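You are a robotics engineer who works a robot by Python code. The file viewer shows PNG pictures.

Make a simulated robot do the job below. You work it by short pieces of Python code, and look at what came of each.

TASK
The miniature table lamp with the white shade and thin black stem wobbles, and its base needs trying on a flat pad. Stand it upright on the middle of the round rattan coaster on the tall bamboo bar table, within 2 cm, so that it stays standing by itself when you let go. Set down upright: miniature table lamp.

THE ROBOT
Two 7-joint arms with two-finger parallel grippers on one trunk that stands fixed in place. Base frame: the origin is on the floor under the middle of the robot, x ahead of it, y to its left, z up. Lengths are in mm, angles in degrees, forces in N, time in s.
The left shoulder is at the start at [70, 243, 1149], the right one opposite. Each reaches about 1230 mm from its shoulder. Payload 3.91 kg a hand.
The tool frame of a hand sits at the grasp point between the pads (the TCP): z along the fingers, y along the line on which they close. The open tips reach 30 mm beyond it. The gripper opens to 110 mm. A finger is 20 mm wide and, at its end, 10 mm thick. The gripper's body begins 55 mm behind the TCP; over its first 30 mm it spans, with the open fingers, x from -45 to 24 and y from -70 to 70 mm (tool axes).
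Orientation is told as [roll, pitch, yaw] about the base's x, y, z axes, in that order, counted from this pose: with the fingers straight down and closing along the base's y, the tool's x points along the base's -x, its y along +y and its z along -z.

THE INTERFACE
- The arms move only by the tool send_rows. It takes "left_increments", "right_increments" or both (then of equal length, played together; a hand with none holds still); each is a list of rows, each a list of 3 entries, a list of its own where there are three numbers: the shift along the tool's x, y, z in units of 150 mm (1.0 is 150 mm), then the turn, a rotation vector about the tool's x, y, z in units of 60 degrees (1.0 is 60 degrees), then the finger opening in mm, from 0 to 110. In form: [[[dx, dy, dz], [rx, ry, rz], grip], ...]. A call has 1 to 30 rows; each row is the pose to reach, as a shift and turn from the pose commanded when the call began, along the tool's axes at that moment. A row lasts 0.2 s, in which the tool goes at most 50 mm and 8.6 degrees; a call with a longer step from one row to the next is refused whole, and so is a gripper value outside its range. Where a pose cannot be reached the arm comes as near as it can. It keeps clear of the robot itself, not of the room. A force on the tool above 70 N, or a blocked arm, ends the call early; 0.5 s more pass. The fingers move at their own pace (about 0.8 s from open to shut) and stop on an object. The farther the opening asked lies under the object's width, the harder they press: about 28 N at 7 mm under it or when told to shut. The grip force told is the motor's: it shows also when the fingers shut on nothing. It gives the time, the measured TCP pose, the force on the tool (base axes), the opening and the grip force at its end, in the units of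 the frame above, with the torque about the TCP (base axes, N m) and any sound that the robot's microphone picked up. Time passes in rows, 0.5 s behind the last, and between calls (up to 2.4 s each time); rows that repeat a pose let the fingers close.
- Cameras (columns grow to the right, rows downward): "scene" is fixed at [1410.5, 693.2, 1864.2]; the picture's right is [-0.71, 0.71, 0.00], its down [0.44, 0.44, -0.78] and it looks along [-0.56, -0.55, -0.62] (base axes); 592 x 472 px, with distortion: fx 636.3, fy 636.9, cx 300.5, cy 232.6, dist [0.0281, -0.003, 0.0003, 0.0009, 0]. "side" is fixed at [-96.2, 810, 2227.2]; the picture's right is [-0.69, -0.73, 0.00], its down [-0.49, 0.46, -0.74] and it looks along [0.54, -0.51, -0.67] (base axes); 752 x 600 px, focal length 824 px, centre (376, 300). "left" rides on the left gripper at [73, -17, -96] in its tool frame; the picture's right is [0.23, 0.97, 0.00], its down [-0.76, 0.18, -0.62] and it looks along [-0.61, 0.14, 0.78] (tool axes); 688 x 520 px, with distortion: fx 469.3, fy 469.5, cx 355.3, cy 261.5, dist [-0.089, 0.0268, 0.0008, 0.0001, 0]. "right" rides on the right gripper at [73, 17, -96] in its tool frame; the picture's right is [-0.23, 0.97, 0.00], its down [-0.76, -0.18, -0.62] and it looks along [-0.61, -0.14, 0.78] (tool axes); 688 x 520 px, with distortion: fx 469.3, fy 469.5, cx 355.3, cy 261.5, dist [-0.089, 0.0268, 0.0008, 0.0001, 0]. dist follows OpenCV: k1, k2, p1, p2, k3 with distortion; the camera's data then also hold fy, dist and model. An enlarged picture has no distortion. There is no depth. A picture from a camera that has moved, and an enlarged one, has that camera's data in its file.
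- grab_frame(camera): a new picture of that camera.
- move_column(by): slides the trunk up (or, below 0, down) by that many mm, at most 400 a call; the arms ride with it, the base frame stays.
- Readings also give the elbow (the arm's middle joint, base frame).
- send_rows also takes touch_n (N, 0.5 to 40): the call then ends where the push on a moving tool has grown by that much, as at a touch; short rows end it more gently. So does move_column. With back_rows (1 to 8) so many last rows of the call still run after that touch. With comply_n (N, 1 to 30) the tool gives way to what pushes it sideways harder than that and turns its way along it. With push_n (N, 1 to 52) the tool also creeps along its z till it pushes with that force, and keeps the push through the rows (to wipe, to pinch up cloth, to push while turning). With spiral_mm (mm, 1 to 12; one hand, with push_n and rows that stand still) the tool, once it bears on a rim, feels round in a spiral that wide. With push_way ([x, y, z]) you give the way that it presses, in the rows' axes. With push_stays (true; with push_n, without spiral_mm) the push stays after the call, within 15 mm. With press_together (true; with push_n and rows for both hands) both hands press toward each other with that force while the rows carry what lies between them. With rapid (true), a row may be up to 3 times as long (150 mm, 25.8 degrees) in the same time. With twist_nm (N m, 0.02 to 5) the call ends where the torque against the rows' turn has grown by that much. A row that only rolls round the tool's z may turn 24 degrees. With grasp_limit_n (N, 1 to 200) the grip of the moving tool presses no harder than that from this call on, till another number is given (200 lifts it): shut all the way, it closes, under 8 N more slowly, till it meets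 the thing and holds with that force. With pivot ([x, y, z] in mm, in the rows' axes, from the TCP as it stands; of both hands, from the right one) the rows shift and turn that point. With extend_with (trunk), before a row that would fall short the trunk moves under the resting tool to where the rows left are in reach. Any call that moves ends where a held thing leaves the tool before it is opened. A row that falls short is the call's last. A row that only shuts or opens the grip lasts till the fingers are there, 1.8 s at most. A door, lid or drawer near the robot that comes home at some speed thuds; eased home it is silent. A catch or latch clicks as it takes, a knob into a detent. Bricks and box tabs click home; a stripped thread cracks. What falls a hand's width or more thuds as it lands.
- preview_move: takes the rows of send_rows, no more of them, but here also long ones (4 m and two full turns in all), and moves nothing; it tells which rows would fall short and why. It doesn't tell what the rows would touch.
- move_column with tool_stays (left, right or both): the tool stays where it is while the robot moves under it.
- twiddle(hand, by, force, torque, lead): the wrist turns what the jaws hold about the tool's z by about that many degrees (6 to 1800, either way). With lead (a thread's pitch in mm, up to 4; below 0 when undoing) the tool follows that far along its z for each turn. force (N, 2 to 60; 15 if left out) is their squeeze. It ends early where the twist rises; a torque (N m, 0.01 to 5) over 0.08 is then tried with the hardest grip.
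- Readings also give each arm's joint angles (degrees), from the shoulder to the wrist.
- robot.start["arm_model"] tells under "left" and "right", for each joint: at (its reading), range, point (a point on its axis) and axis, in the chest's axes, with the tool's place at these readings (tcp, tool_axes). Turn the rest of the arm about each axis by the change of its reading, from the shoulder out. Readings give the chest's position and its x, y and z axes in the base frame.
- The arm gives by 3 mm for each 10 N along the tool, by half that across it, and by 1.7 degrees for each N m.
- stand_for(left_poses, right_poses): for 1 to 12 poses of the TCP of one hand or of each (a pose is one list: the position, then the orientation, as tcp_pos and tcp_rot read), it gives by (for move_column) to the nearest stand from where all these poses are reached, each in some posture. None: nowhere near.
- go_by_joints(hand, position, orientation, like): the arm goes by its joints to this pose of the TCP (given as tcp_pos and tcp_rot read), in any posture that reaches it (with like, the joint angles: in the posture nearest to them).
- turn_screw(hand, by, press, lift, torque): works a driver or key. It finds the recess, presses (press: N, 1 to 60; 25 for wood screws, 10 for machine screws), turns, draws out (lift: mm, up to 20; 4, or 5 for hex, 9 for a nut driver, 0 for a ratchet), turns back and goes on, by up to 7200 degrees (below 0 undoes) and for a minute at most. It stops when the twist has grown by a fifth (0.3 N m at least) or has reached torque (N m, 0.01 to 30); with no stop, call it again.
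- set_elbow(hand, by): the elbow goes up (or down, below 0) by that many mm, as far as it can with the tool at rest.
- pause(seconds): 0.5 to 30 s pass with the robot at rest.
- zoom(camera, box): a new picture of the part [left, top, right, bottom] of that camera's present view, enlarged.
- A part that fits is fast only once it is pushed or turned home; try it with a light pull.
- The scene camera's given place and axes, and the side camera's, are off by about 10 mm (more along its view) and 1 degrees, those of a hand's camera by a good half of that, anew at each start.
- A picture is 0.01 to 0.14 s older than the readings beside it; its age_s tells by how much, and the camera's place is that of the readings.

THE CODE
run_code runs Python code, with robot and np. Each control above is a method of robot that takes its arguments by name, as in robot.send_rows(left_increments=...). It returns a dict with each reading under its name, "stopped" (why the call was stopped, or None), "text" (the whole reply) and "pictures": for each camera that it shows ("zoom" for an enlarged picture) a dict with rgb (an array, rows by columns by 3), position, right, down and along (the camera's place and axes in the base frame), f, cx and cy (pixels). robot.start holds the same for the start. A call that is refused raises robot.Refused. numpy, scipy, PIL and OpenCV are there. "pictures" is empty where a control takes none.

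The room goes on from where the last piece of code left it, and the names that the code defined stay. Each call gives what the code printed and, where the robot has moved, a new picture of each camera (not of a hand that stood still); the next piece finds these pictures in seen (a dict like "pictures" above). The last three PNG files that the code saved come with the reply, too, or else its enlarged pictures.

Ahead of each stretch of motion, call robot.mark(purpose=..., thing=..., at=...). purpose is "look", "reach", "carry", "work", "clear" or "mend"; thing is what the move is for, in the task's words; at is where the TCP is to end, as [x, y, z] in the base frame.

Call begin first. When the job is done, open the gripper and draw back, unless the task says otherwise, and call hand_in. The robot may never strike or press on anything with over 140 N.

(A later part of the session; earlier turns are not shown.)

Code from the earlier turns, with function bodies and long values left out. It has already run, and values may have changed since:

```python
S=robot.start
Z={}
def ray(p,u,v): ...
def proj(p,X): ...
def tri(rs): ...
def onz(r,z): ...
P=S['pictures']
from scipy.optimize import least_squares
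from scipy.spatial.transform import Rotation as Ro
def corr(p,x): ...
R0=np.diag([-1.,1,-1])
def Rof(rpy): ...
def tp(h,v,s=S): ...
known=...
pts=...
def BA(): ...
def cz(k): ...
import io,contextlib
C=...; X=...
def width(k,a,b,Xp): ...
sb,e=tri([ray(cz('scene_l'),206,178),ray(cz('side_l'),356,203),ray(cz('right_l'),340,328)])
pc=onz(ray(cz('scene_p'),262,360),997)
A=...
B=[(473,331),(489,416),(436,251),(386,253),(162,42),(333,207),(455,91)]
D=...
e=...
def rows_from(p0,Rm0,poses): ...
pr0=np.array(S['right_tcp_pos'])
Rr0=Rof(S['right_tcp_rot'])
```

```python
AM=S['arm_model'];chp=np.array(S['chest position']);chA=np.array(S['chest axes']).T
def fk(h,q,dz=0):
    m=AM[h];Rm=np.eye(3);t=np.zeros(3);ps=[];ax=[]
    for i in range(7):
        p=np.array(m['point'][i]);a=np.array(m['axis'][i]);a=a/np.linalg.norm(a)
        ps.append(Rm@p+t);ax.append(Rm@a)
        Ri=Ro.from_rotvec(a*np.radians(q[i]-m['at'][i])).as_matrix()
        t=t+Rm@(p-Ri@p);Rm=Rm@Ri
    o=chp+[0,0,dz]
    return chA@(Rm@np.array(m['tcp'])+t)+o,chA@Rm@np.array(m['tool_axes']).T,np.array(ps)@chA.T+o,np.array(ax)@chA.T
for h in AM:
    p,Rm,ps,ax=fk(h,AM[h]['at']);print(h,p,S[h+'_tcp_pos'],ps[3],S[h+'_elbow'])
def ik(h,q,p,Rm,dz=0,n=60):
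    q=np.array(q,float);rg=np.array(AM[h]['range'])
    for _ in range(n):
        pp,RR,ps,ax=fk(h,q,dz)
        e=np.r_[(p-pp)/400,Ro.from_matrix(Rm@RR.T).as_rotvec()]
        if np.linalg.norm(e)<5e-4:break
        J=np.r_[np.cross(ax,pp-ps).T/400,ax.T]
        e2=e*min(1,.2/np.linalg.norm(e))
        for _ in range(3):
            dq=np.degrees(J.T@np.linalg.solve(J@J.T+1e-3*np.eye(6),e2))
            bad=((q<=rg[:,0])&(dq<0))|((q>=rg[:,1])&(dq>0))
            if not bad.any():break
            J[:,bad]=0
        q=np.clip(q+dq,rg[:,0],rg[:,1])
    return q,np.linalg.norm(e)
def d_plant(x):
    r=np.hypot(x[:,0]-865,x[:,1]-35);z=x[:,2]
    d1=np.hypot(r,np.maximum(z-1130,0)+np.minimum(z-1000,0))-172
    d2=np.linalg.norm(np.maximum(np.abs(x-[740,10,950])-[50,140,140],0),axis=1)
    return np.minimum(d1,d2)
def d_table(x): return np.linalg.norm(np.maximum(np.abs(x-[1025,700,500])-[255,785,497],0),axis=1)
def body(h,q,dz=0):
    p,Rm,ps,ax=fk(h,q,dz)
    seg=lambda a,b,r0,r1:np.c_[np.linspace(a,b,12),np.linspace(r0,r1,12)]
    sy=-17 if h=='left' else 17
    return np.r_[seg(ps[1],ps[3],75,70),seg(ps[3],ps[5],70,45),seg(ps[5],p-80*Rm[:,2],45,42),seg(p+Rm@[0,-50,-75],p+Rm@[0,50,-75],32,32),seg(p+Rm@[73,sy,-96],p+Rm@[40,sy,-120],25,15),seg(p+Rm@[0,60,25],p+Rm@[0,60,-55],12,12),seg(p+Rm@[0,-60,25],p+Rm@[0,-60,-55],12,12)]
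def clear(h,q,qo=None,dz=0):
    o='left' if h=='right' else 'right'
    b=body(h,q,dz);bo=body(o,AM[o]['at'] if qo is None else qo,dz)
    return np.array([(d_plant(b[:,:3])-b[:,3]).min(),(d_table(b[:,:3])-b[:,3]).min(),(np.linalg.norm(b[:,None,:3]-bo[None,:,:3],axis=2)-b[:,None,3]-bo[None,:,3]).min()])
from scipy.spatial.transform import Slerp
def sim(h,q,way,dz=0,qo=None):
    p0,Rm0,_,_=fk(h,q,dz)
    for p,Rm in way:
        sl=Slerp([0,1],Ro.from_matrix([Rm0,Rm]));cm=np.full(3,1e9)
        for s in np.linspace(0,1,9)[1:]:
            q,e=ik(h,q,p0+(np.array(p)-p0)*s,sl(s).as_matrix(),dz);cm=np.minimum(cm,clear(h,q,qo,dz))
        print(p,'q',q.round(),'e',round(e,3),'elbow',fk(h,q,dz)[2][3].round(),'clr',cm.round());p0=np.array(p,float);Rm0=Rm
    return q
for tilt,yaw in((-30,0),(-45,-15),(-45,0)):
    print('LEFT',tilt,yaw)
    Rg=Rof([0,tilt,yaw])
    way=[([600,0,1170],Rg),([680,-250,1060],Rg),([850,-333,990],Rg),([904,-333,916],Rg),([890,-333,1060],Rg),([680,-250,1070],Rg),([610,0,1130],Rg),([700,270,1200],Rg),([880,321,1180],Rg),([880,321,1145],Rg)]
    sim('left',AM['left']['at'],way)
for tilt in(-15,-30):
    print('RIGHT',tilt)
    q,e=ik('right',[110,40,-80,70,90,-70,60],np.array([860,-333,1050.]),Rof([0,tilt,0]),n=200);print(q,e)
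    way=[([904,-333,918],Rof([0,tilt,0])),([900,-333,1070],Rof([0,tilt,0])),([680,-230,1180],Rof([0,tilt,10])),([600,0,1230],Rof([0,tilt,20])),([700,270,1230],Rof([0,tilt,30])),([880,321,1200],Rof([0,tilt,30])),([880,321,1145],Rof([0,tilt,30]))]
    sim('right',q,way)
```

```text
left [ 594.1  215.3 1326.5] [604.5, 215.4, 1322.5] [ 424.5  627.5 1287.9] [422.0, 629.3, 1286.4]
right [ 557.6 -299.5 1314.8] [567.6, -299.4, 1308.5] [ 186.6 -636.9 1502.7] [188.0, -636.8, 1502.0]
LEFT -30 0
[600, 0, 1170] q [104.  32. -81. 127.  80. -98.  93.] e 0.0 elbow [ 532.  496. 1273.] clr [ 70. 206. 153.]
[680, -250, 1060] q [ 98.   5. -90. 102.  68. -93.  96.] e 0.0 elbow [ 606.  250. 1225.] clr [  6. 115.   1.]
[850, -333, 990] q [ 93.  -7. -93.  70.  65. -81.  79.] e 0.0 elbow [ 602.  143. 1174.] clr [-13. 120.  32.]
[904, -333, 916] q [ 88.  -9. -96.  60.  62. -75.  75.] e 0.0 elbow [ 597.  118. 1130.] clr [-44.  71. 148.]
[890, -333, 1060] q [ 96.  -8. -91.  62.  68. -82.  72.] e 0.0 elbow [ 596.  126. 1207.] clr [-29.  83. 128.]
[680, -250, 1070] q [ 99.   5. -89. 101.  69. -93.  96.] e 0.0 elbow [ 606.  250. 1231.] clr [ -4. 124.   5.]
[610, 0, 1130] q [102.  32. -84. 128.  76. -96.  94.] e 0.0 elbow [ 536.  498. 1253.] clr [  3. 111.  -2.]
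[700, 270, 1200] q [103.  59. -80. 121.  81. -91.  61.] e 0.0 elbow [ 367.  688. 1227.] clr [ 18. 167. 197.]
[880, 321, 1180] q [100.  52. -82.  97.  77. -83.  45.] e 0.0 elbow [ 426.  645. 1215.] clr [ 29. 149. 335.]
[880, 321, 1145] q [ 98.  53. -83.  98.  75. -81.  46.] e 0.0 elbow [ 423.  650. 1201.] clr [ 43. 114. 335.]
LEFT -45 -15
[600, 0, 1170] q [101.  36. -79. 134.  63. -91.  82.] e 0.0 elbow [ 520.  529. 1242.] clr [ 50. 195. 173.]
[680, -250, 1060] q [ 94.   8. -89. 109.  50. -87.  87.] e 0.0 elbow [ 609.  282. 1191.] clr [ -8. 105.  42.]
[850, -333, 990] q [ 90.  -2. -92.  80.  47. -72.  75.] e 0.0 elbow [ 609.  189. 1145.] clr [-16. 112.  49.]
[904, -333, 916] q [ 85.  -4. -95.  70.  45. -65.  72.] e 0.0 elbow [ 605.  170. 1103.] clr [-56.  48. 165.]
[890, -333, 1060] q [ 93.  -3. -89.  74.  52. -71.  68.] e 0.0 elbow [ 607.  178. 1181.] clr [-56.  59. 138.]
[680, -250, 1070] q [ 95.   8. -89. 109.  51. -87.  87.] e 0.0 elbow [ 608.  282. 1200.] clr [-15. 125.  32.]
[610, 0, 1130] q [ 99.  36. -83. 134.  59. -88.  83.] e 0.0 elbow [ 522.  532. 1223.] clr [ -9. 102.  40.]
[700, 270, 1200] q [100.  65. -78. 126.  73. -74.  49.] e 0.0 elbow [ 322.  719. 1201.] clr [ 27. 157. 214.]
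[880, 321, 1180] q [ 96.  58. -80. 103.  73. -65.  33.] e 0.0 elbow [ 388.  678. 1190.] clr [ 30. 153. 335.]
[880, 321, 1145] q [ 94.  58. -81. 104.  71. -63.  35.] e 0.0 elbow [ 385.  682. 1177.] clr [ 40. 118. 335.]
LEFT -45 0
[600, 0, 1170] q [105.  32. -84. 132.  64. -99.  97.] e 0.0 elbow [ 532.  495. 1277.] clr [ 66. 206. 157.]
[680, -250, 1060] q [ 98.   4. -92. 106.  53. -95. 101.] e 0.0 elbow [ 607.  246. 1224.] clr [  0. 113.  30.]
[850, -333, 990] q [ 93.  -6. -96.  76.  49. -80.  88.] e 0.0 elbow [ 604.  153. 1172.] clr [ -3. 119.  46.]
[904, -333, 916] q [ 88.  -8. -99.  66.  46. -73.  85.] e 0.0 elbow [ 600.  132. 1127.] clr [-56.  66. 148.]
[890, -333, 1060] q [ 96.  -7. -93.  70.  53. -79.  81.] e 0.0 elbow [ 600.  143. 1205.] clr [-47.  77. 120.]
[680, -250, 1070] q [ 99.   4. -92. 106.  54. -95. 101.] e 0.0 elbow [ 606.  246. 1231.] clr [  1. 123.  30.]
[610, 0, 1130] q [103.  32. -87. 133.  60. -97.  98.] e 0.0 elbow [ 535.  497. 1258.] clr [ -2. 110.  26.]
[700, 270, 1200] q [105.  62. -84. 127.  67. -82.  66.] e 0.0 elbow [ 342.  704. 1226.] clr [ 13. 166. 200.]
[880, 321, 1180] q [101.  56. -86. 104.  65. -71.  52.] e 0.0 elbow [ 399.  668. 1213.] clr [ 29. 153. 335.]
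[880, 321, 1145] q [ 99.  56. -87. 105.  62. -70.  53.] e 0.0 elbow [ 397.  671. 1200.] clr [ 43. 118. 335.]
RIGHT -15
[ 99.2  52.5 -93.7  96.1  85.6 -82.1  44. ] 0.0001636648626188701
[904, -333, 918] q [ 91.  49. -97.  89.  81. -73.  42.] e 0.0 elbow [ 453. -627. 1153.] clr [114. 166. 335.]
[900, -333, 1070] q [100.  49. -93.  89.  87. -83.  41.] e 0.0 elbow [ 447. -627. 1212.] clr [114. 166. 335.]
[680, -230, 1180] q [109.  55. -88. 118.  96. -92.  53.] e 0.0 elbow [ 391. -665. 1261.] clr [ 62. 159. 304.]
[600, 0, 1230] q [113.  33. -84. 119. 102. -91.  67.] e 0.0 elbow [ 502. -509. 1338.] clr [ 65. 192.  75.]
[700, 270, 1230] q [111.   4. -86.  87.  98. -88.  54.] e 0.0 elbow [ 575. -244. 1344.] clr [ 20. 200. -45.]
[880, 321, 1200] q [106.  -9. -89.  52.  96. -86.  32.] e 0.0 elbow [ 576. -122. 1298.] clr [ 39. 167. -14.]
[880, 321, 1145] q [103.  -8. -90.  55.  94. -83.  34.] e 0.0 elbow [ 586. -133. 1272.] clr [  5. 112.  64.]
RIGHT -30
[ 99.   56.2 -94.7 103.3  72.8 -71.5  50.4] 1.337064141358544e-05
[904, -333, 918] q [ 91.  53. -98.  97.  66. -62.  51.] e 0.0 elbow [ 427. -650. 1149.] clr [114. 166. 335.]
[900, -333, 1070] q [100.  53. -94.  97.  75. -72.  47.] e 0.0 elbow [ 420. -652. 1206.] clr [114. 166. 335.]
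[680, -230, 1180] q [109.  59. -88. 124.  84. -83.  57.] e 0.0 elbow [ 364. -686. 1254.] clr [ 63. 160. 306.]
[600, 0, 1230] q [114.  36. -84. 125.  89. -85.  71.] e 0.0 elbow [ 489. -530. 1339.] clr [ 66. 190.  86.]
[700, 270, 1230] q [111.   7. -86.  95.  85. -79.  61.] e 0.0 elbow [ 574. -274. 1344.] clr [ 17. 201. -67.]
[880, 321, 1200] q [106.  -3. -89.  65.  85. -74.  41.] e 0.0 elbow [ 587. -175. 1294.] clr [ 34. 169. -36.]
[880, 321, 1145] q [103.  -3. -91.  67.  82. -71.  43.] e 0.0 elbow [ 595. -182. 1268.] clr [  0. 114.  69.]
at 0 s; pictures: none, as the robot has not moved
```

```python
q0=np.array(AM['right']['at']);rg=np.array(AM['right']['range'])
def jpath(qa,qb,n=21,verbose=False):
    a=fk('right',qa)[0];b=fk('right',qb)[0];dev=0;zmin=1e9;L=0;pp=a;ang=0
    for s in np.linspace(0,1,n):
        q=qa+(qb-qa)*s;p,Rm,ps,_=fk('right',q)
        t=np.clip((p-a)@(b-a)/((b-a)@(b-a)),0,1);dev=max(dev,np.linalg.norm(p-a-t*(b-a)));zmin=min(zmin,p[2]);L+=np.linalg.norm(p-pp);pp=p
        ang=max(ang,np.degrees(Ro.from_matrix(Rm@R0.T).magnitude()))
        if verbose: print(round(s,2),p.round(),Ro.from_matrix(Rm@R0.T).as_euler('xyz',degrees=True).round(),'wrist',ps[5].round(),'elb',ps[3].round(),clear('right',q).round())
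    return dev,zmin,L,ang
rng=np.random.default_rng(0)
for tgt in([840,-345,1070.],):
    sol=[]
    for i in range(150):
        q,e=ik('right',[rng.uniform(60,170),rng.uniform(20,80),rng.uniform(-140,-30),95,rng.uniform(-160,160),rng.uniform(-110,110),rng.uniform(-170,170)],np.array(tgt),Rof([0,-20,0]),n=80)
        if e<1e-3 and q[1]<90: sol.append((jpath(q0,q),q))
    sol.sort(key=lambda s:s[0][0])
    for m,q in sol[:6]+sol[6::10]: print(np.round(m),q.round(),fk('right',q)[2][3].round())
jpath(q0,sol[0][1],11,True)
```

```text
[ 223. 1049.  831.  177.] [ 137.   42. -147.  101.  107.  -50.   43.] [ 377. -587. 1434.]
[ 223. 1049.  831.  177.] [ 137.   42. -147.  101.  107.  -50.   43.] [ 377. -587. 1434.]
[ 223. 1049.  831.  177.] [ 137.   42. -147.  101.  107.  -50.   43.] [ 377. -587. 1434.]
[ 223. 1049.  831.  177.] [ 137.   42. -147.  101.  107.  -50.   43.] [ 377. -587. 1434.]
[ 223. 1049.  831.  177.] [ 137.   42. -147.  101.  107.  -50.   43.] [ 377. -587. 1434.]
[ 223. 1049.  831.  177.] [ 137.   42. -147.  101.  107.  -50.   43.] [ 377. -587. 1434.]
[ 223. 1049.  831.  177.] [ 137.   42. -147.  101.  107.  -50.   43.] [ 377. -587. 1433.]
[ 266. 1065.  804.  177.] [ 126.   50. -129.  101.   96.  -63.   46.] [ 382. -639. 1347.]
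[ 281. 1002.  889.   48.] [ 137.   42. -147.  101.  -73.   50. -137.] [ 378. -587. 1434.]
[ 281. 1068.  811.  177.] [ 121.   52. -122.  101.   93.  -66.   46.] [ 384. -650. 1319.]
[ 298. 1070.  830.  177.] [ 115.   54. -113.  101.   89.  -71.   46.] [ 388. -661. 1281.]
[ 309. 1032.  825.   40.] [ 118.   53. -118.  101.  -89.   69. -134.] [ 386. -656. 1301.]
[ 314. 1070.  856.  177.] [ 107.   56. -102.  101.   86.  -76.   46.] [ 393. -668. 1241.]
[ 319. 1049.  829.   33.] [  91.   56.  -81.  101. -101.   85. -135.] [ 404. -670. 1163.]
[ 321. 1051.  831.   30.] [  78.   53.  -63.  101. -108.   94. -137.] [ 416. -657. 1092.]
[ 338. 1070.  902.  178.] [ 93.  56. -83. 101.  79. -85.  45.] [ 402. -670. 1171.]
[ 369. 1070.  982.  179.] [ 71.  51. -53. 101.  68. -99.  41.] [ 423. -643. 1053.]
0.0 [ 558. -299. 1315.] [-0. -0. -0.] wrist [ 556. -299. 1505.] elb [ 187. -637. 1503.] [251. 381. 335.]
0.1 [ 553. -366. 1330.] [ 27.  10. -31.] wrist [ 534. -454. 1497.] elb [  98. -695. 1447.] [304. 433. 335.]
0.2 [ 568. -428. 1344.] [ 47.  39. -51.] wrist [ 512. -579. 1445.] elb [  46. -741. 1363.] [368. 494. 335.]
0.3 [ 605. -487. 1342.] [ 59.  78. -59.] wrist [ 515. -652. 1361.] elb [  37. -770. 1271.] [397. 514. 335.]
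0.4 [ 669. -523. 1312.] [-114.   60.  120.] wrist [ 550. -667. 1273.] elb [  71. -784. 1190.] [413. 525. 335.]
0.5 [ 751. -512. 1258.] [-107.   19.  123.] wrist [ 609. -626. 1205.] elb [ 138. -781. 1137.] [364. 457. 335.]
0.6 [ 830. -446. 1195.] [-99. -18. 126.] wrist [ 672. -548. 1167.] elb [ 222. -763. 1124.] [264. 346. 335.]
0.7 [ 880. -355. 1132.] [-78. -49. 114.] wrist [ 722. -457. 1158.] elb [ 304. -732. 1155.] [157. 228. 335.]
0.8 [ 892. -287. 1078.] [-27. -58.  65.] wrist [ 754. -380. 1168.] elb [ 365. -691. 1225.] [ 82. 144. 335.]
0.9 [ 876. -282. 1049.] [  1. -39.  27.] wrist [ 770. -339. 1196.] elb [ 393. -642. 1323.] [ 72. 128. 335.]
1.0 [ 840. -345. 1070.] [  0. -20.  -0.] wrist [ 775. -345. 1249.] elb [ 377. -587. 1434.] [130. 194. 335.]
at 0 s; pictures: none, as the robot has not moved
```

```python
pl0=np.array(S['left_tcp_pos']);Rl0=Rof(S['left_tcp_rot'])
def prev(via,tilt=-20):
    way=[(p,Rof(r),85) for p,r in via]+[([850,-340,1050],Rof([0,tilt,0]),85),([904,-333,918],Rof([0,tilt,0]),85),([900,-333,1070],Rof([0,tilt,0]),85),([620,-50,1250],Rof([0,tilt,20]),85),([720,270,1250],Rof([0,tilt,30]),85),([880,321,1200],Rof([0,tilt,30]),85),([880,321,1145],Rof([0,tilt,30]),85)]
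    lw=[([540,560,1300],Rl0,110)]*len(way)
    r=robot.preview_move(right_increments=rows_from(pr0,Rr0,way),left_increments=rows_from(pl0,Rl0,lw))
    return r['text']
print(prev([]))
for via in ([([570,-580,1150],[0,-20,0])],[([570,-650,1100],[0,-20,0])],[([520,-600,1100],[0,-20,0])],[([480,-500,1050],[0,-20,0])],[([450,-650,1100],[0,-20,0])],[([570,-750,1000],[0,-20,0])],[([400,-700,1150],[0,0,0])]):
    print(via,prev(via))
```

```text
right hand would fall short: row 5, 6, 7 (row 5: joint 2 at its end (1 is at the shoulder); short by 280.0 mm and 8.0 degrees; another posture of the arm reaches the last pose; with extend_with the robot looks for a place from which the rows are in reach)
[([570, -580, 1150], [0, -20, 0])] right hand would fall short: row 6, 7, 8 (row 6: joint 2 at its end (1 is at the shoulder); short by 280.0 mm and 8.0 degrees; another posture of the arm reaches the last pose; with extend_with the robot looks for a place from which the rows are in reach)
[([570, -650, 1100], [0, -20, 0])] every row is in reach
[([520, -600, 1100], [0, -20, 0])] right hand would fall short: row 6, 7, 8 (row 6: joint 2 at its end (1 is at the shoulder); short by 279.0 mm and 8.0 degrees; another posture of the arm reaches the last pose; with extend_with the robot looks for a place from which the rows are in reach)
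[([480, -500, 1050], [0, -20, 0])] every row is in reach
[([450, -650, 1100], [0, -20, 0])] every row is in reach
[([570, -750, 1000], [0, -20, 0])] every row is in reach
[([400, -700, 1150], [0, 0, 0])] every row is in reach
at 0 s; pictures: scene, side
```

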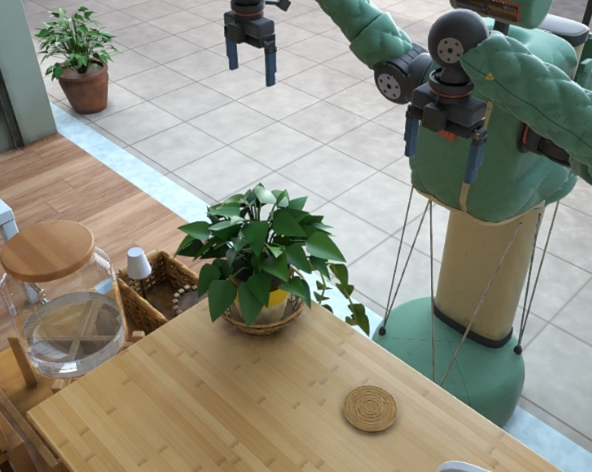

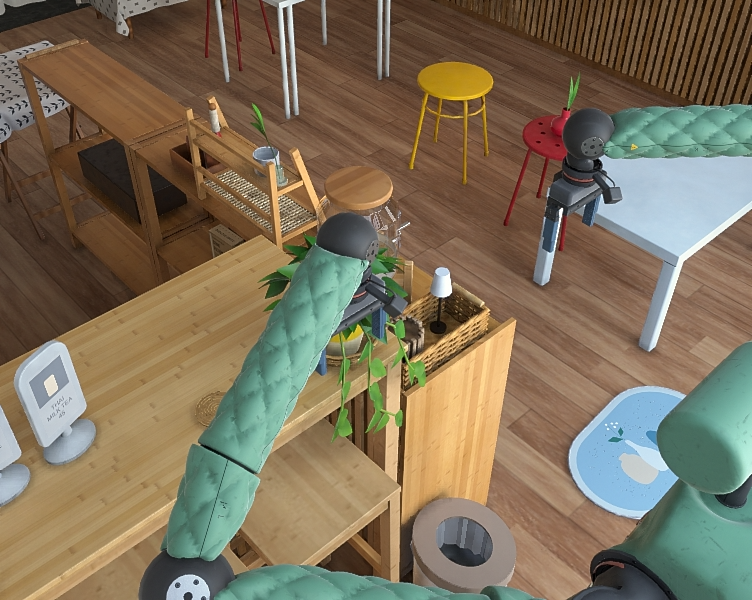

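```python
from scipy.interpolate import CubicSpline,PchipInterpolator
def curve(ptsl,n=None,step=44,ease=(1,1),kind=CubicSpline):
    ptsl=np.array(ptsl,float);t=np.r_[0,np.cumsum(np.linalg.norm(np.diff(ptsl,axis=0),axis=1))]
    cs=kind(t,ptsl,**({'bc_type':'natural'} if kind is CubicSpline else {}));tt=np.linspace(0,t[-1],600);xy=cs(tt)
    s=np.r_[0,np.cumsum(np.linalg.norm(np.diff(xy,axis=0),axis=1))]
    if n is None: n=int(np.ceil(s[-1]/step+sum(ease)/2))
    i=np.arange(n);w=np.minimum(1,np.minimum((i+1)/(ease[0]+1),(n-i)/(ease[1]+1)))
    f=np.cumsum(w)/w.sum()
    return cs(np.interp(f*s[-1],s,tt)),np.clip(f,0,1),s[-1]
TILT=-20;Rg=Rof([0,TILT,0]);G=np.array([904.3,-333.3,918]);PRE=G-110*Rg[:,2]
print(PRE)
tail=[(G,Rg,85),([900,-333,1070],Rg,85),([620,-50,1250],Rof([0,TILT,20]),85),([720,270,1250],Rof([0,TILT,30]),85),([880,321,1145],Rof([0,TILT,30]),85)]
def approach(via):
    ps,f,L=curve([pr0,via,PRE],ease=(2,2),step=46)
    sl=Slerp([0,1],Ro.from_matrix([Rr0,Rg]))
    return [(p,sl(a).as_matrix(),85) for p,a in zip(ps,f)],L
def test(via):
    way,L=approach(via);way=way+tail
    if len(way)>30:return L,None
    r=robot.preview_move(right_increments=rows_from(pr0,Rr0,way),left_increments=rows_from(pl0,Rl0,[([540,560,1300],Rl0,110)]*len(way)))
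    return L,r['text']
import time;t0=time.time()
cands=[(x,y,z) for x in(500,560,620) for y in(-420,-480,-540) for z in(1010,1060)]
cands.sort(key=lambda v:approach(v)[1])
for v in cands:
    L,t=test(v);print(v,round(L),t and t[:110])
    if time.time()-t0>100:break
print(time.time()-t0)
```

```text
[ 866.7 -333.3 1021.4]
(620, -420, 1060) 561 right hand would fall short: row 19, 20 (row 19: joint 2 at its end (1 is at the shoulder); short by 279.0 mm 
(620, -420, 1010) 607 right hand would fall short: row 20, 21 (row 20: joint 2 at its end (1 is at the shoulder); short by 279.0 mm 
(560, -420, 1060) 616 right hand would fall short: row 20, 21 (row 20: joint 2 at its end (1 is at the shoulder); short by 279.0 mm 
(620, -480, 1060) 620 right hand would fall short: row 20, 21 (row 20: joint 2 at its end (1 is at the shoulder); short by 279.0 mm 
(620, -480, 1010) 661 right hand would fall short: row 21, 22 (row 21: joint 2 at its end (1 is at the shoulder); short by 279.0 mm 
(560, -420, 1010) 661 right hand would fall short: row 21, 22 (row 21: joint 2 at its end (1 is at the shoulder); short by 279.0 mm 
(560, -480, 1060) 670 right hand would fall short: row 21, 22 (row 21: joint 2 at its end (1 is at the shoulder); short by 279.0 mm 
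(500, -420, 1060) 686 right hand would fall short: row 21, 22 (row 21: joint 2 at its end (1 is at the shoulder); short by 279.0 mm 
(620, -540, 1060) 695 right hand would fall short: row 22, 23 (row 22: joint 2 at its end (1 is at the shoulder); short by 280.0 mm 
(560, -480, 1010) 711 right hand would fall short: row 22, 23 (row 22: joint 2 at its end (1 is at the shoulder); short by 280.0 mm 
(500, -420, 1010) 728 right hand would fall short: row 22, 23 (row 22: joint 2 at its end (1 is at the shoulder); short by 281.0 mm 
(620, -540, 1010) 732 right hand would fall short: row 22, 23 (row 22: joint 2 at its end (1 is at the shoulder); short by 280.0 mm 
(500, -480, 1060) 735 every row is in reach
(560, -540, 1060) 740 every row is in reach
(500, -480, 1010) 774 every row is in reach
(560, -540, 1010) 777 every row is in reach
(500, -540, 1060) 799 every row is in reach
(500, -540, 1010) 834 every row is in reach
13.774752378463745
at 0 s; pictures: scene, side
```

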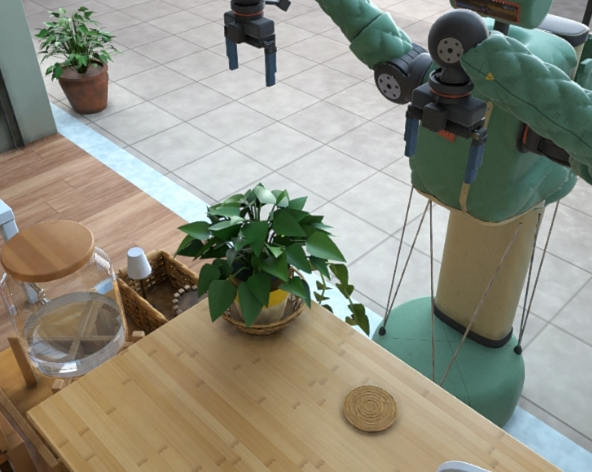

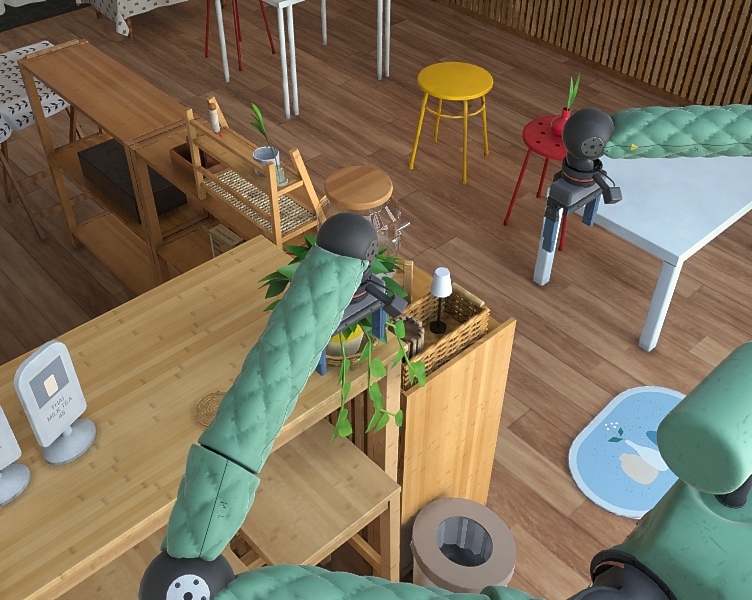

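```python
VIA=(525,-525,1060);print(test(VIA))
way,L=approach(VIA)
for p,_,_ in way: print(p.round(),end=' ')
print()
qr,e=ik('right',[91,56,-81,101,-101,85,-135],PRE,Rg,n=200)
for LT in ([520,500,1220],[480,470,1230],[600,560,1300]):
    ql=sim('left',AM['left']['at'],[(LT,Rl0)])
    b=body('left',ql);o=cz('side_0')['position']
    for T in(X['coaster'],X['coaster']+[0,0,150]):
        d=(T-o)/np.linalg.norm(T-o);print('  sight',(np.linalg.norm(np.cross(b[:,:3]-o,d),axis=1)-b[:,3]).min())
    sim('right',qr,[([900,-333,1070],Rg),([680,-200,1200],Rof([0,TILT,10])),([620,20,1250],Rof([0,TILT,20])),([720,260,1250],Rof([0,TILT,30])),([880,321,1200],Rof([0,TILT,30])),([880,321,1145],Rof([0,TILT,30]))],qo=ql)
```

```text
(np.float64(755.2140500139848), 'every row is in reach')
[ 564. -310. 1299.] [ 556. -331. 1279.] [ 544. -362. 1249.] [ 533. -393. 1220.] [ 523. -423. 1189.] [ 515. -454. 1158.] [ 510. -483. 1125.] [ 512. -510. 1090.] [ 530. -526. 1054.] [ 567. -520. 1031.] [ 607. -503. 1021.] [ 645. -481. 1016.] [ 683. -458. 1014.] [ 721. -434. 1014.] [ 757. -409. 1015.] [ 794. -384. 1017.] [ 830. -359. 1019.] [ 855. -342. 1021.] [ 867. -333. 1021.] 
[520, 500, 1220] q [ 108.   83.  -77.  121.  109. -115.   42.] e 0.0 elbow [ 165.  774. 1189.] clr [173. 307. 335.]
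  sight -13.701814908834528
  sight 55.603400872215204
[900, -333, 1070] q [  92.   50.  -82.   92. -102.   85. -139.] e 0.0 elbow [ 444. -635. 1165.] clr [114. 176. 335.]
[680, -200, 1200] q [ 101.   52.  -75.  119.  -90.   96. -123.] e 0.0 elbow [ 423. -647. 1225.] clr [ 57. 155. 335.]
[620, 20, 1250] q [ 106.   30.  -74.  116.  -86.   97. -112.] e 0.0 elbow [ 535. -483. 1290.] clr [ 57. 201. 333.]
[720, 260, 1250] q [ 105.    5.  -78.   87.  -91.   92. -127.] e 0.0 elbow [ 590. -251. 1301.] clr [ 12. 218. 158.]
[880, 321, 1200] q [ 102.   -7.  -81.   57.  -95.   86. -145.] e 0.0 elbow [ 588. -139. 1267.] clr [ 23. 168. 167.]
[880, 321, 1145] q [  99.   -6.  -83.   60.  -97.   83. -144.] e 0.0 elbow [ 596. -149. 1238.] clr [-10. 113. 256.]
[480, 470, 1230] q [ 117.   84.  -83.  126.  114. -115.   47.] e 0.0 elbow [ 153.  775. 1196.] clr [176. 334. 335.]
  sight 16.438081878416817
  sight 73.32599994008847
[900, -333, 1070] q [  92.   50.  -82.   92. -102.   85. -139.] e 0.0 elbow [ 444. -635. 1165.] clr [114. 176. 335.]
[680, -200, 1200] q [ 101.   52.  -75.  119.  -90.   96. -123.] e 0.0 elbow [ 423. -647. 1225.] clr [ 57. 155. 335.]
[620, 20, 1250] q [ 106.   30.  -74.  116.  -86.   97. -112.] e 0.0 elbow [ 535. -483. 1290.] clr [ 57. 201. 311.]
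[720, 260, 1250] q [ 105.    5.  -78.   87.  -91.   92. -127.] e 0.0 elbow [ 590. -251. 1301.] clr [ 12. 218. 169.]
[880, 321, 1200] q [ 102.   -7.  -81.   57.  -95.   86. -145.] e 0.0 elbow [ 588. -139. 1267.] clr [ 23. 168. 181.]
[880, 321, 1145] q [  99.   -6.  -83.   60.  -97.   83. -144.] e 0.0 elbow [ 596. -149. 1238.] clr [-10. 113. 278.]
[600, 560, 1300] q [ 137.   75. -107.  103.  109. -115.   30.] e 0.0 elbow [ 196.  755. 1269.] clr [174. 314. 335.]
  sight 12.13507996582068
  sight 44.628348093242465
[900, -333, 1070] q [  92.   50.  -82.   92. -102.   85. -139.] e 0.0 elbow [ 444. -635. 1165.] clr [114. 176. 335.]
[680, -200, 1200] q [ 101.   52.  -75.  119.  -90.   96. -123.] e 0.0 elbow [ 423. -647. 1225.] clr [ 57. 155. 335.]
[620, 20, 1250] q [ 106.   30.  -74.  116.  -86.   97. -112.] e 0.0 elbow [ 535. -483. 1290.] clr [ 57. 201. 335.]
[720, 260, 1250] q [ 105.    5.  -78.   87.  -91.   92. -127.] e 0.0 elbow [ 590. -251. 1301.] clr [ 12. 218. 174.]
[880, 321, 1200] q [ 102.   -7.  -81.   57.  -95.   86. -145.] e 0.0 elbow [ 588. -139. 1267.] clr [ 23. 168. 175.]
[880, 321, 1145] q [  99.   -6.  -83.   60.  -97.   83. -144.] e 0.0 elbow [ 596. -149. 1238.] clr [-10. 113. 232.]
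at 0 s; pictures: scene, side
```

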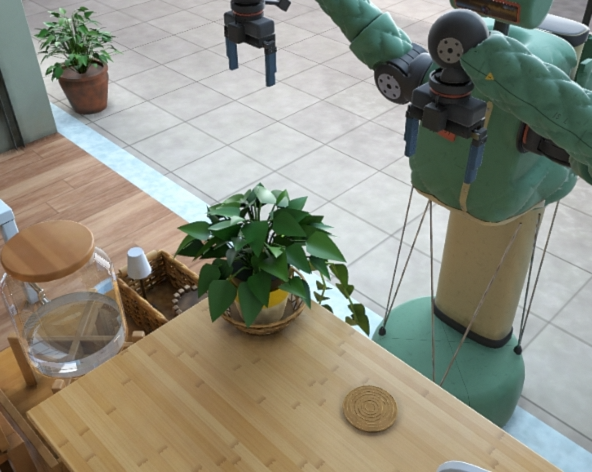

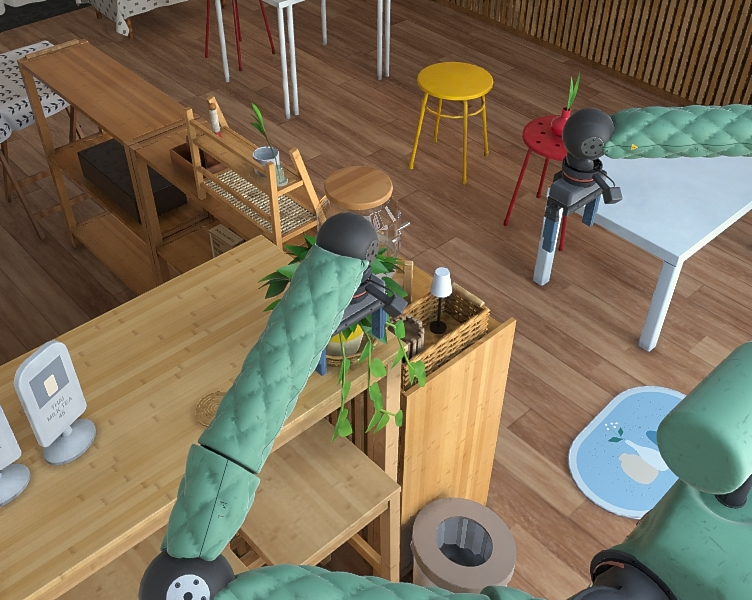

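```python
qg,e=ik('right',qr,G,Rg)
for LT in ([470,440,1200],[450,430,1150]):
  ql=sim('left',AM['left']['at'],[(LT,Rl0)])
  for dz in(0,290):
    b=body('left',ql,dz);o=cz('side_0')['position']
    print(dz,'sight',[round((np.linalg.norm(np.cross(b[:,:3]-o,(T-o)/np.linalg.norm(T-o)),axis=1)-b[:,3]).min()) for T in(X['coaster'],X['coaster']+[0,0,150],G)])
for yaw in(0,20):
    sim('right',qg,[([690,-190,1220],Rof([0,TILT,yaw/3])),([610,30,1230],Rof([0,TILT,yaw*2/3])),([700,270,1220],Rof([0,TILT,yaw])),([880,321,1190],Rof([0,TILT,yaw])),([880,321,1145],Rof([0,TILT,yaw]))],qo=ql,dz=290)
```

```text
[470, 440, 1200] q [ 101.   83.  -69.  130.  113. -113.   52.] e 0.0 elbow [ 163.  775. 1181.] clr [174. 327. 335.]
0 sight [51, 104, 235]
290 sight [-18, -2, 120]
[450, 430, 1150] q [  98.   87.  -71.  135.  110. -108.   52.] e 0.0 elbow [ 135.  780. 1170.] clr [173. 317. 335.]
0 sight [93, 152, 255]
290 sight [4, 28, 119]
[690, -190, 1220] q [  83.   52.  -86.  123. -114.   84. -108.] e 0.0 elbow [ 426. -649. 1396.] clr [ 55. 201. 335.]
[610, 30, 1230] q [  83.   29.  -87.  125. -115.   95.  -86.] e 0.0 elbow [ 559. -470. 1385.] clr [ 40. 205. 296.]
[700, 270, 1220] q [  84.    2.  -88.   94. -116.   92.  -90.] e 0.0 elbow [ 609. -230. 1383.] clr [ 36. 197. 154.]
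[880, 321, 1190] q [  83.   -8.  -88.   60. -116.   82. -110.] e 0.0 elbow [ 596. -129. 1380.] clr [ 33. 158. 172.]
[880, 321, 1145] q [  81.   -9.  -90.   59. -117.   80. -110.] e 0.0 elbow [ 592. -126. 1356.] clr [ 42. 113. 290.]
[690, -190, 1220] q [  83.   53.  -86.  123. -113.   82. -115.] e 0.0 elbow [ 420. -654. 1396.] clr [ 57. 202. 335.]
[610, 30, 1230] q [  84.   30.  -87.  126. -115.   90.  -99.] e 0.0 elbow [ 552. -485. 1387.] clr [ 49. 208. 298.]
[700, 270, 1220] q [  84.    5.  -88.   96. -115.   86. -109.] e 0.0 elbow [ 609. -252. 1384.] clr [ 23. 192. 169.]
[880, 321, 1190] q [  83.   -6.  -88.   63. -113.   76. -130.] e 0.0 elbow [ 600. -151. 1377.] clr [ 34. 158. 185.]
[880, 321, 1145] q [  81.   -6.  -89.   61. -114.   74. -130.] e 0.0 elbow [ 596. -149. 1353.] clr [ 33. 113. 304.]
at 0 s; pictures: none, as the robot has not moved
```

```python
way,L=approach(VIA)
LT=np.array([455,430,1170.])
lp,_,_=curve([pl0,(pl0+LT)/2,LT],n=len(way),ease=(2,2))
rr=rows_from(pr0,Rr0,way);lr=rows_from(pl0,Rl0,[(p,Rl0,110) for p in lp])
chk=robot.preview_move(right_increments=rr+rows_from(pr0,Rr0,tail),left_increments=lr+[lr[-1]]*len(tail))['text'];print(chk)
if chk.startswith('every'):
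    robot.mark(purpose='reach',thing='miniature table lamp',at=G.tolist())
    r=robot.send_rows(right_increments=rr,left_increments=lr);print(r['text'])
```

```text
every row is in reach
clock: 5.3
left_tcp_pos: [454.2, 431.0, 1169.8]
left_tcp_rot: [0.0, 0.1, 0.0]
left_wrist_force: [0.6, -0.3, 0.1]
left_wrist_torque: [0.02, 0.0, 0.0]
left_gripper_width: 110.0
left_grip_force: 0.0
left_joint angles: [111.6, 85.9, -81.4, 134.7, 113.0, -109.7, 52.9]
left_elbow: [135.1, 778.0, 1179.8]
right_tcp_pos: [866.9, -332.4, 1023.4]
right_tcp_rot: [-0.2, -19.9, -0.1]
right_wrist_force: [-0.3, -0.5, -0.2]
right_wrist_torque: [0.0, 0.01, -0.04]
right_gripper_width: 85.1
right_grip_force: 0.2
right_joint angles: [-48.9, 138.5, 36.5, 99.2, -77.6, 49.9, -134.1]
right_elbow: [410.0, -582.7, 1401.1]
left joints allow a turn about the tool's z of: [220.0, -120.0]
right joints allow a turn about the tool's z of: [310.0, -30.0]
trunk travel left (down, up): [-594.0, 346.0]
chest position: [7.6, 2.8, 1148.2]
chest axes: [[1.0, 0.0002, -0.0073], [-0.0002, 1.0, -0.0013], [0.0073, 0.0013, 1.0]]
at 5 s; pictures: scene, right, left, side
```

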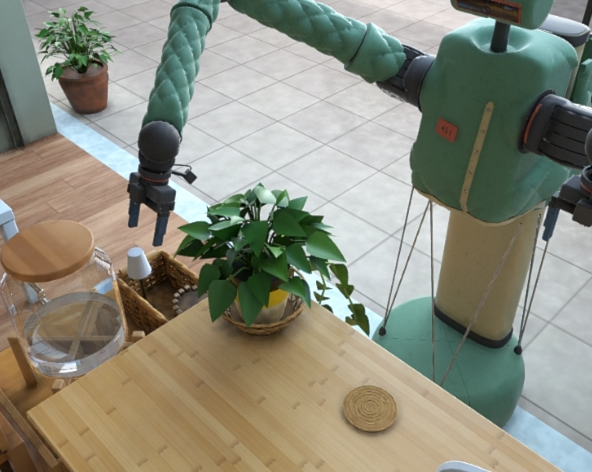

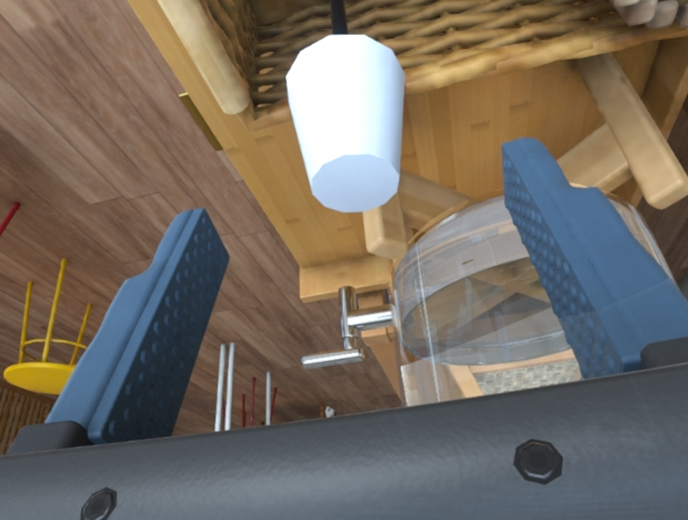

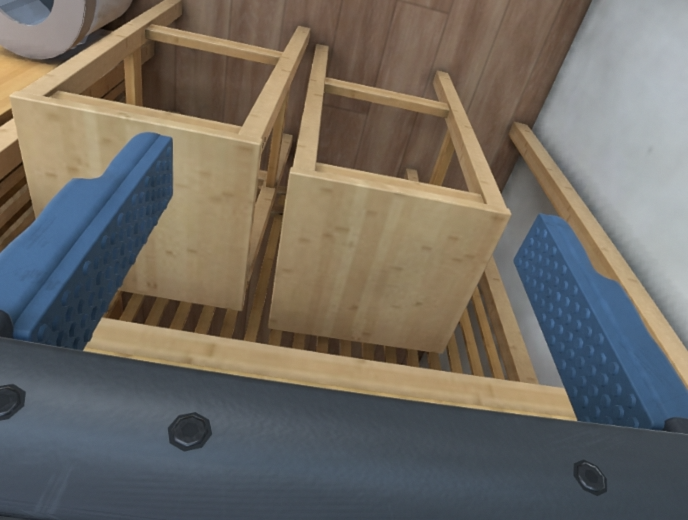

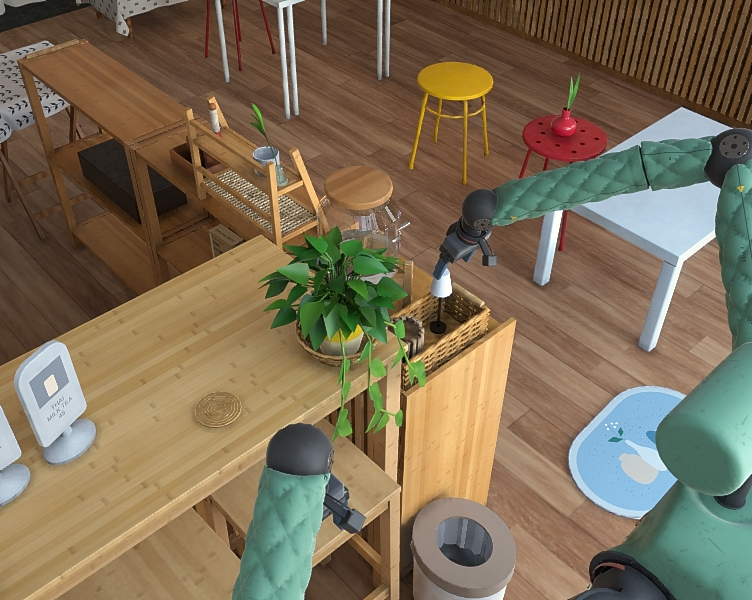

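```python
r1=r;seen1=dict(seen)
def state(r,h): return np.array(r[h+'_tcp_pos']),Rof(r[h+'_tcp_rot']),np.array(r[h+'_joint angles'])
pr,Rr,qr=state(r,'right')
print(robot.preview_move(right_increments=rows_from(PRE,Rg,tail))['text'])
q=q0.copy()
for p,Rm,_ in way:
    q,e=ik('right',q,p,Rm);print(p.round(),q.round(),fk('right',q)[2][3].round())
print('model at reading',fk('right',qr)[0],fk('right',qr)[2][3])
pc=corr(seen['right'],C['right']);print('top predicted',proj(pc,X['top']),'seen (355,183)',onz(ray(pc,355,183),X['top'][2]))
Z['side_q2']=robot.zoom(camera='side',box=[240,210,450,445])['pictures']['zoom']
Z['right_2']=robot.zoom(camera='right',box=[210,10,490,220])['pictures']['zoom']
```

```text
right hand would fall short: row 4, 5 (row 4: joint 2 at its end (1 is at the shoulder); short by 279.0 mm and 8.0 degrees; another posture of the arm reaches the last pose; with extend_with the robot looks for a place from which the rows are in reach)
[ 564. -310. 1299.] [ -15.  130.   38.  118.  -48.   86. -135.] [ 189. -644. 1494.]
[ 556. -331. 1279.] [ -13.  127.   36.  120.  -51.   86. -135.] [ 178. -663. 1474.]
[ 544. -362. 1249.] [ -11.  122.   33.  123.  -56.   86. -135.] [ 160. -692. 1439.]
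[ 533. -393. 1220.] [  -9.  116.   29.  126.  -61.   87. -135.] [ 142. -719. 1398.]
[ 523. -423. 1189.] [  -6.  110.   26.  128.  -66.   88. -136.] [ 125. -745. 1347.]
[ 515. -454. 1158.] [  -3.  103.   21.  129.  -72.   91. -137.] [ 110. -767. 1284.]
[ 510. -483. 1125.] [   2.   94.   18.  130.  -79.   97. -139.] [ 103. -782. 1196.]
[ 512. -510. 1090.] [   4.   82.   18.  130.  -88.  105. -141.] [ 109. -780. 1087.]
[ 530. -526. 1054.] [   2.   78.   17.  128.  -93.  104. -145.] [ 108. -775. 1053.]
[ 567. -520. 1031.] [  16.   85.   -5.  125.  -93.   93. -144.] [ 119. -782. 1113.]
[ 607. -503. 1021.] [  28.   72.  -11.  123. -102.  104. -144.] [ 182. -756. 1013.]
[ 645. -481. 1016.] [  35.   66.  -17.  120. -106.  106. -144.] [ 230. -733.  981.]
[ 683. -458. 1014.] [  40.   61.  -21.  117. -111.  108. -144.] [ 274. -708.  960.]
[ 721. -434. 1014.] [  45.   56.  -25.  114. -114.  109. -145.] [ 315. -683.  948.]
[ 757. -409. 1015.] [  48.   52.  -28.  110. -118.  109. -145.] [ 352. -656.  941.]
[ 794. -384. 1017.] [  52.   48.  -31.  106. -121.  109. -145.] [ 386. -630.  938.]
[ 830. -359. 1019.] [  55.   44.  -33.  102. -124.  108. -146.] [ 417. -602.  939.]
[ 855. -342. 1021.] [  56.   41.  -34.   99. -126.  107. -147.] [ 437. -584.  942.]
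[ 867. -333. 1021.] [  57.   40.  -35.   98. -127.  106. -147.] [ 446. -574.  943.]
model at reading [ 858.6 -334.8 1029.9] [ 405.5 -585.  1402.4]
top predicted [361.7 183.1] seen (355,183) [ 903.8 -336.1  962.4]
at 5 s; pictures: scene, side, 055_zoom.png, 056_zoom.png
```

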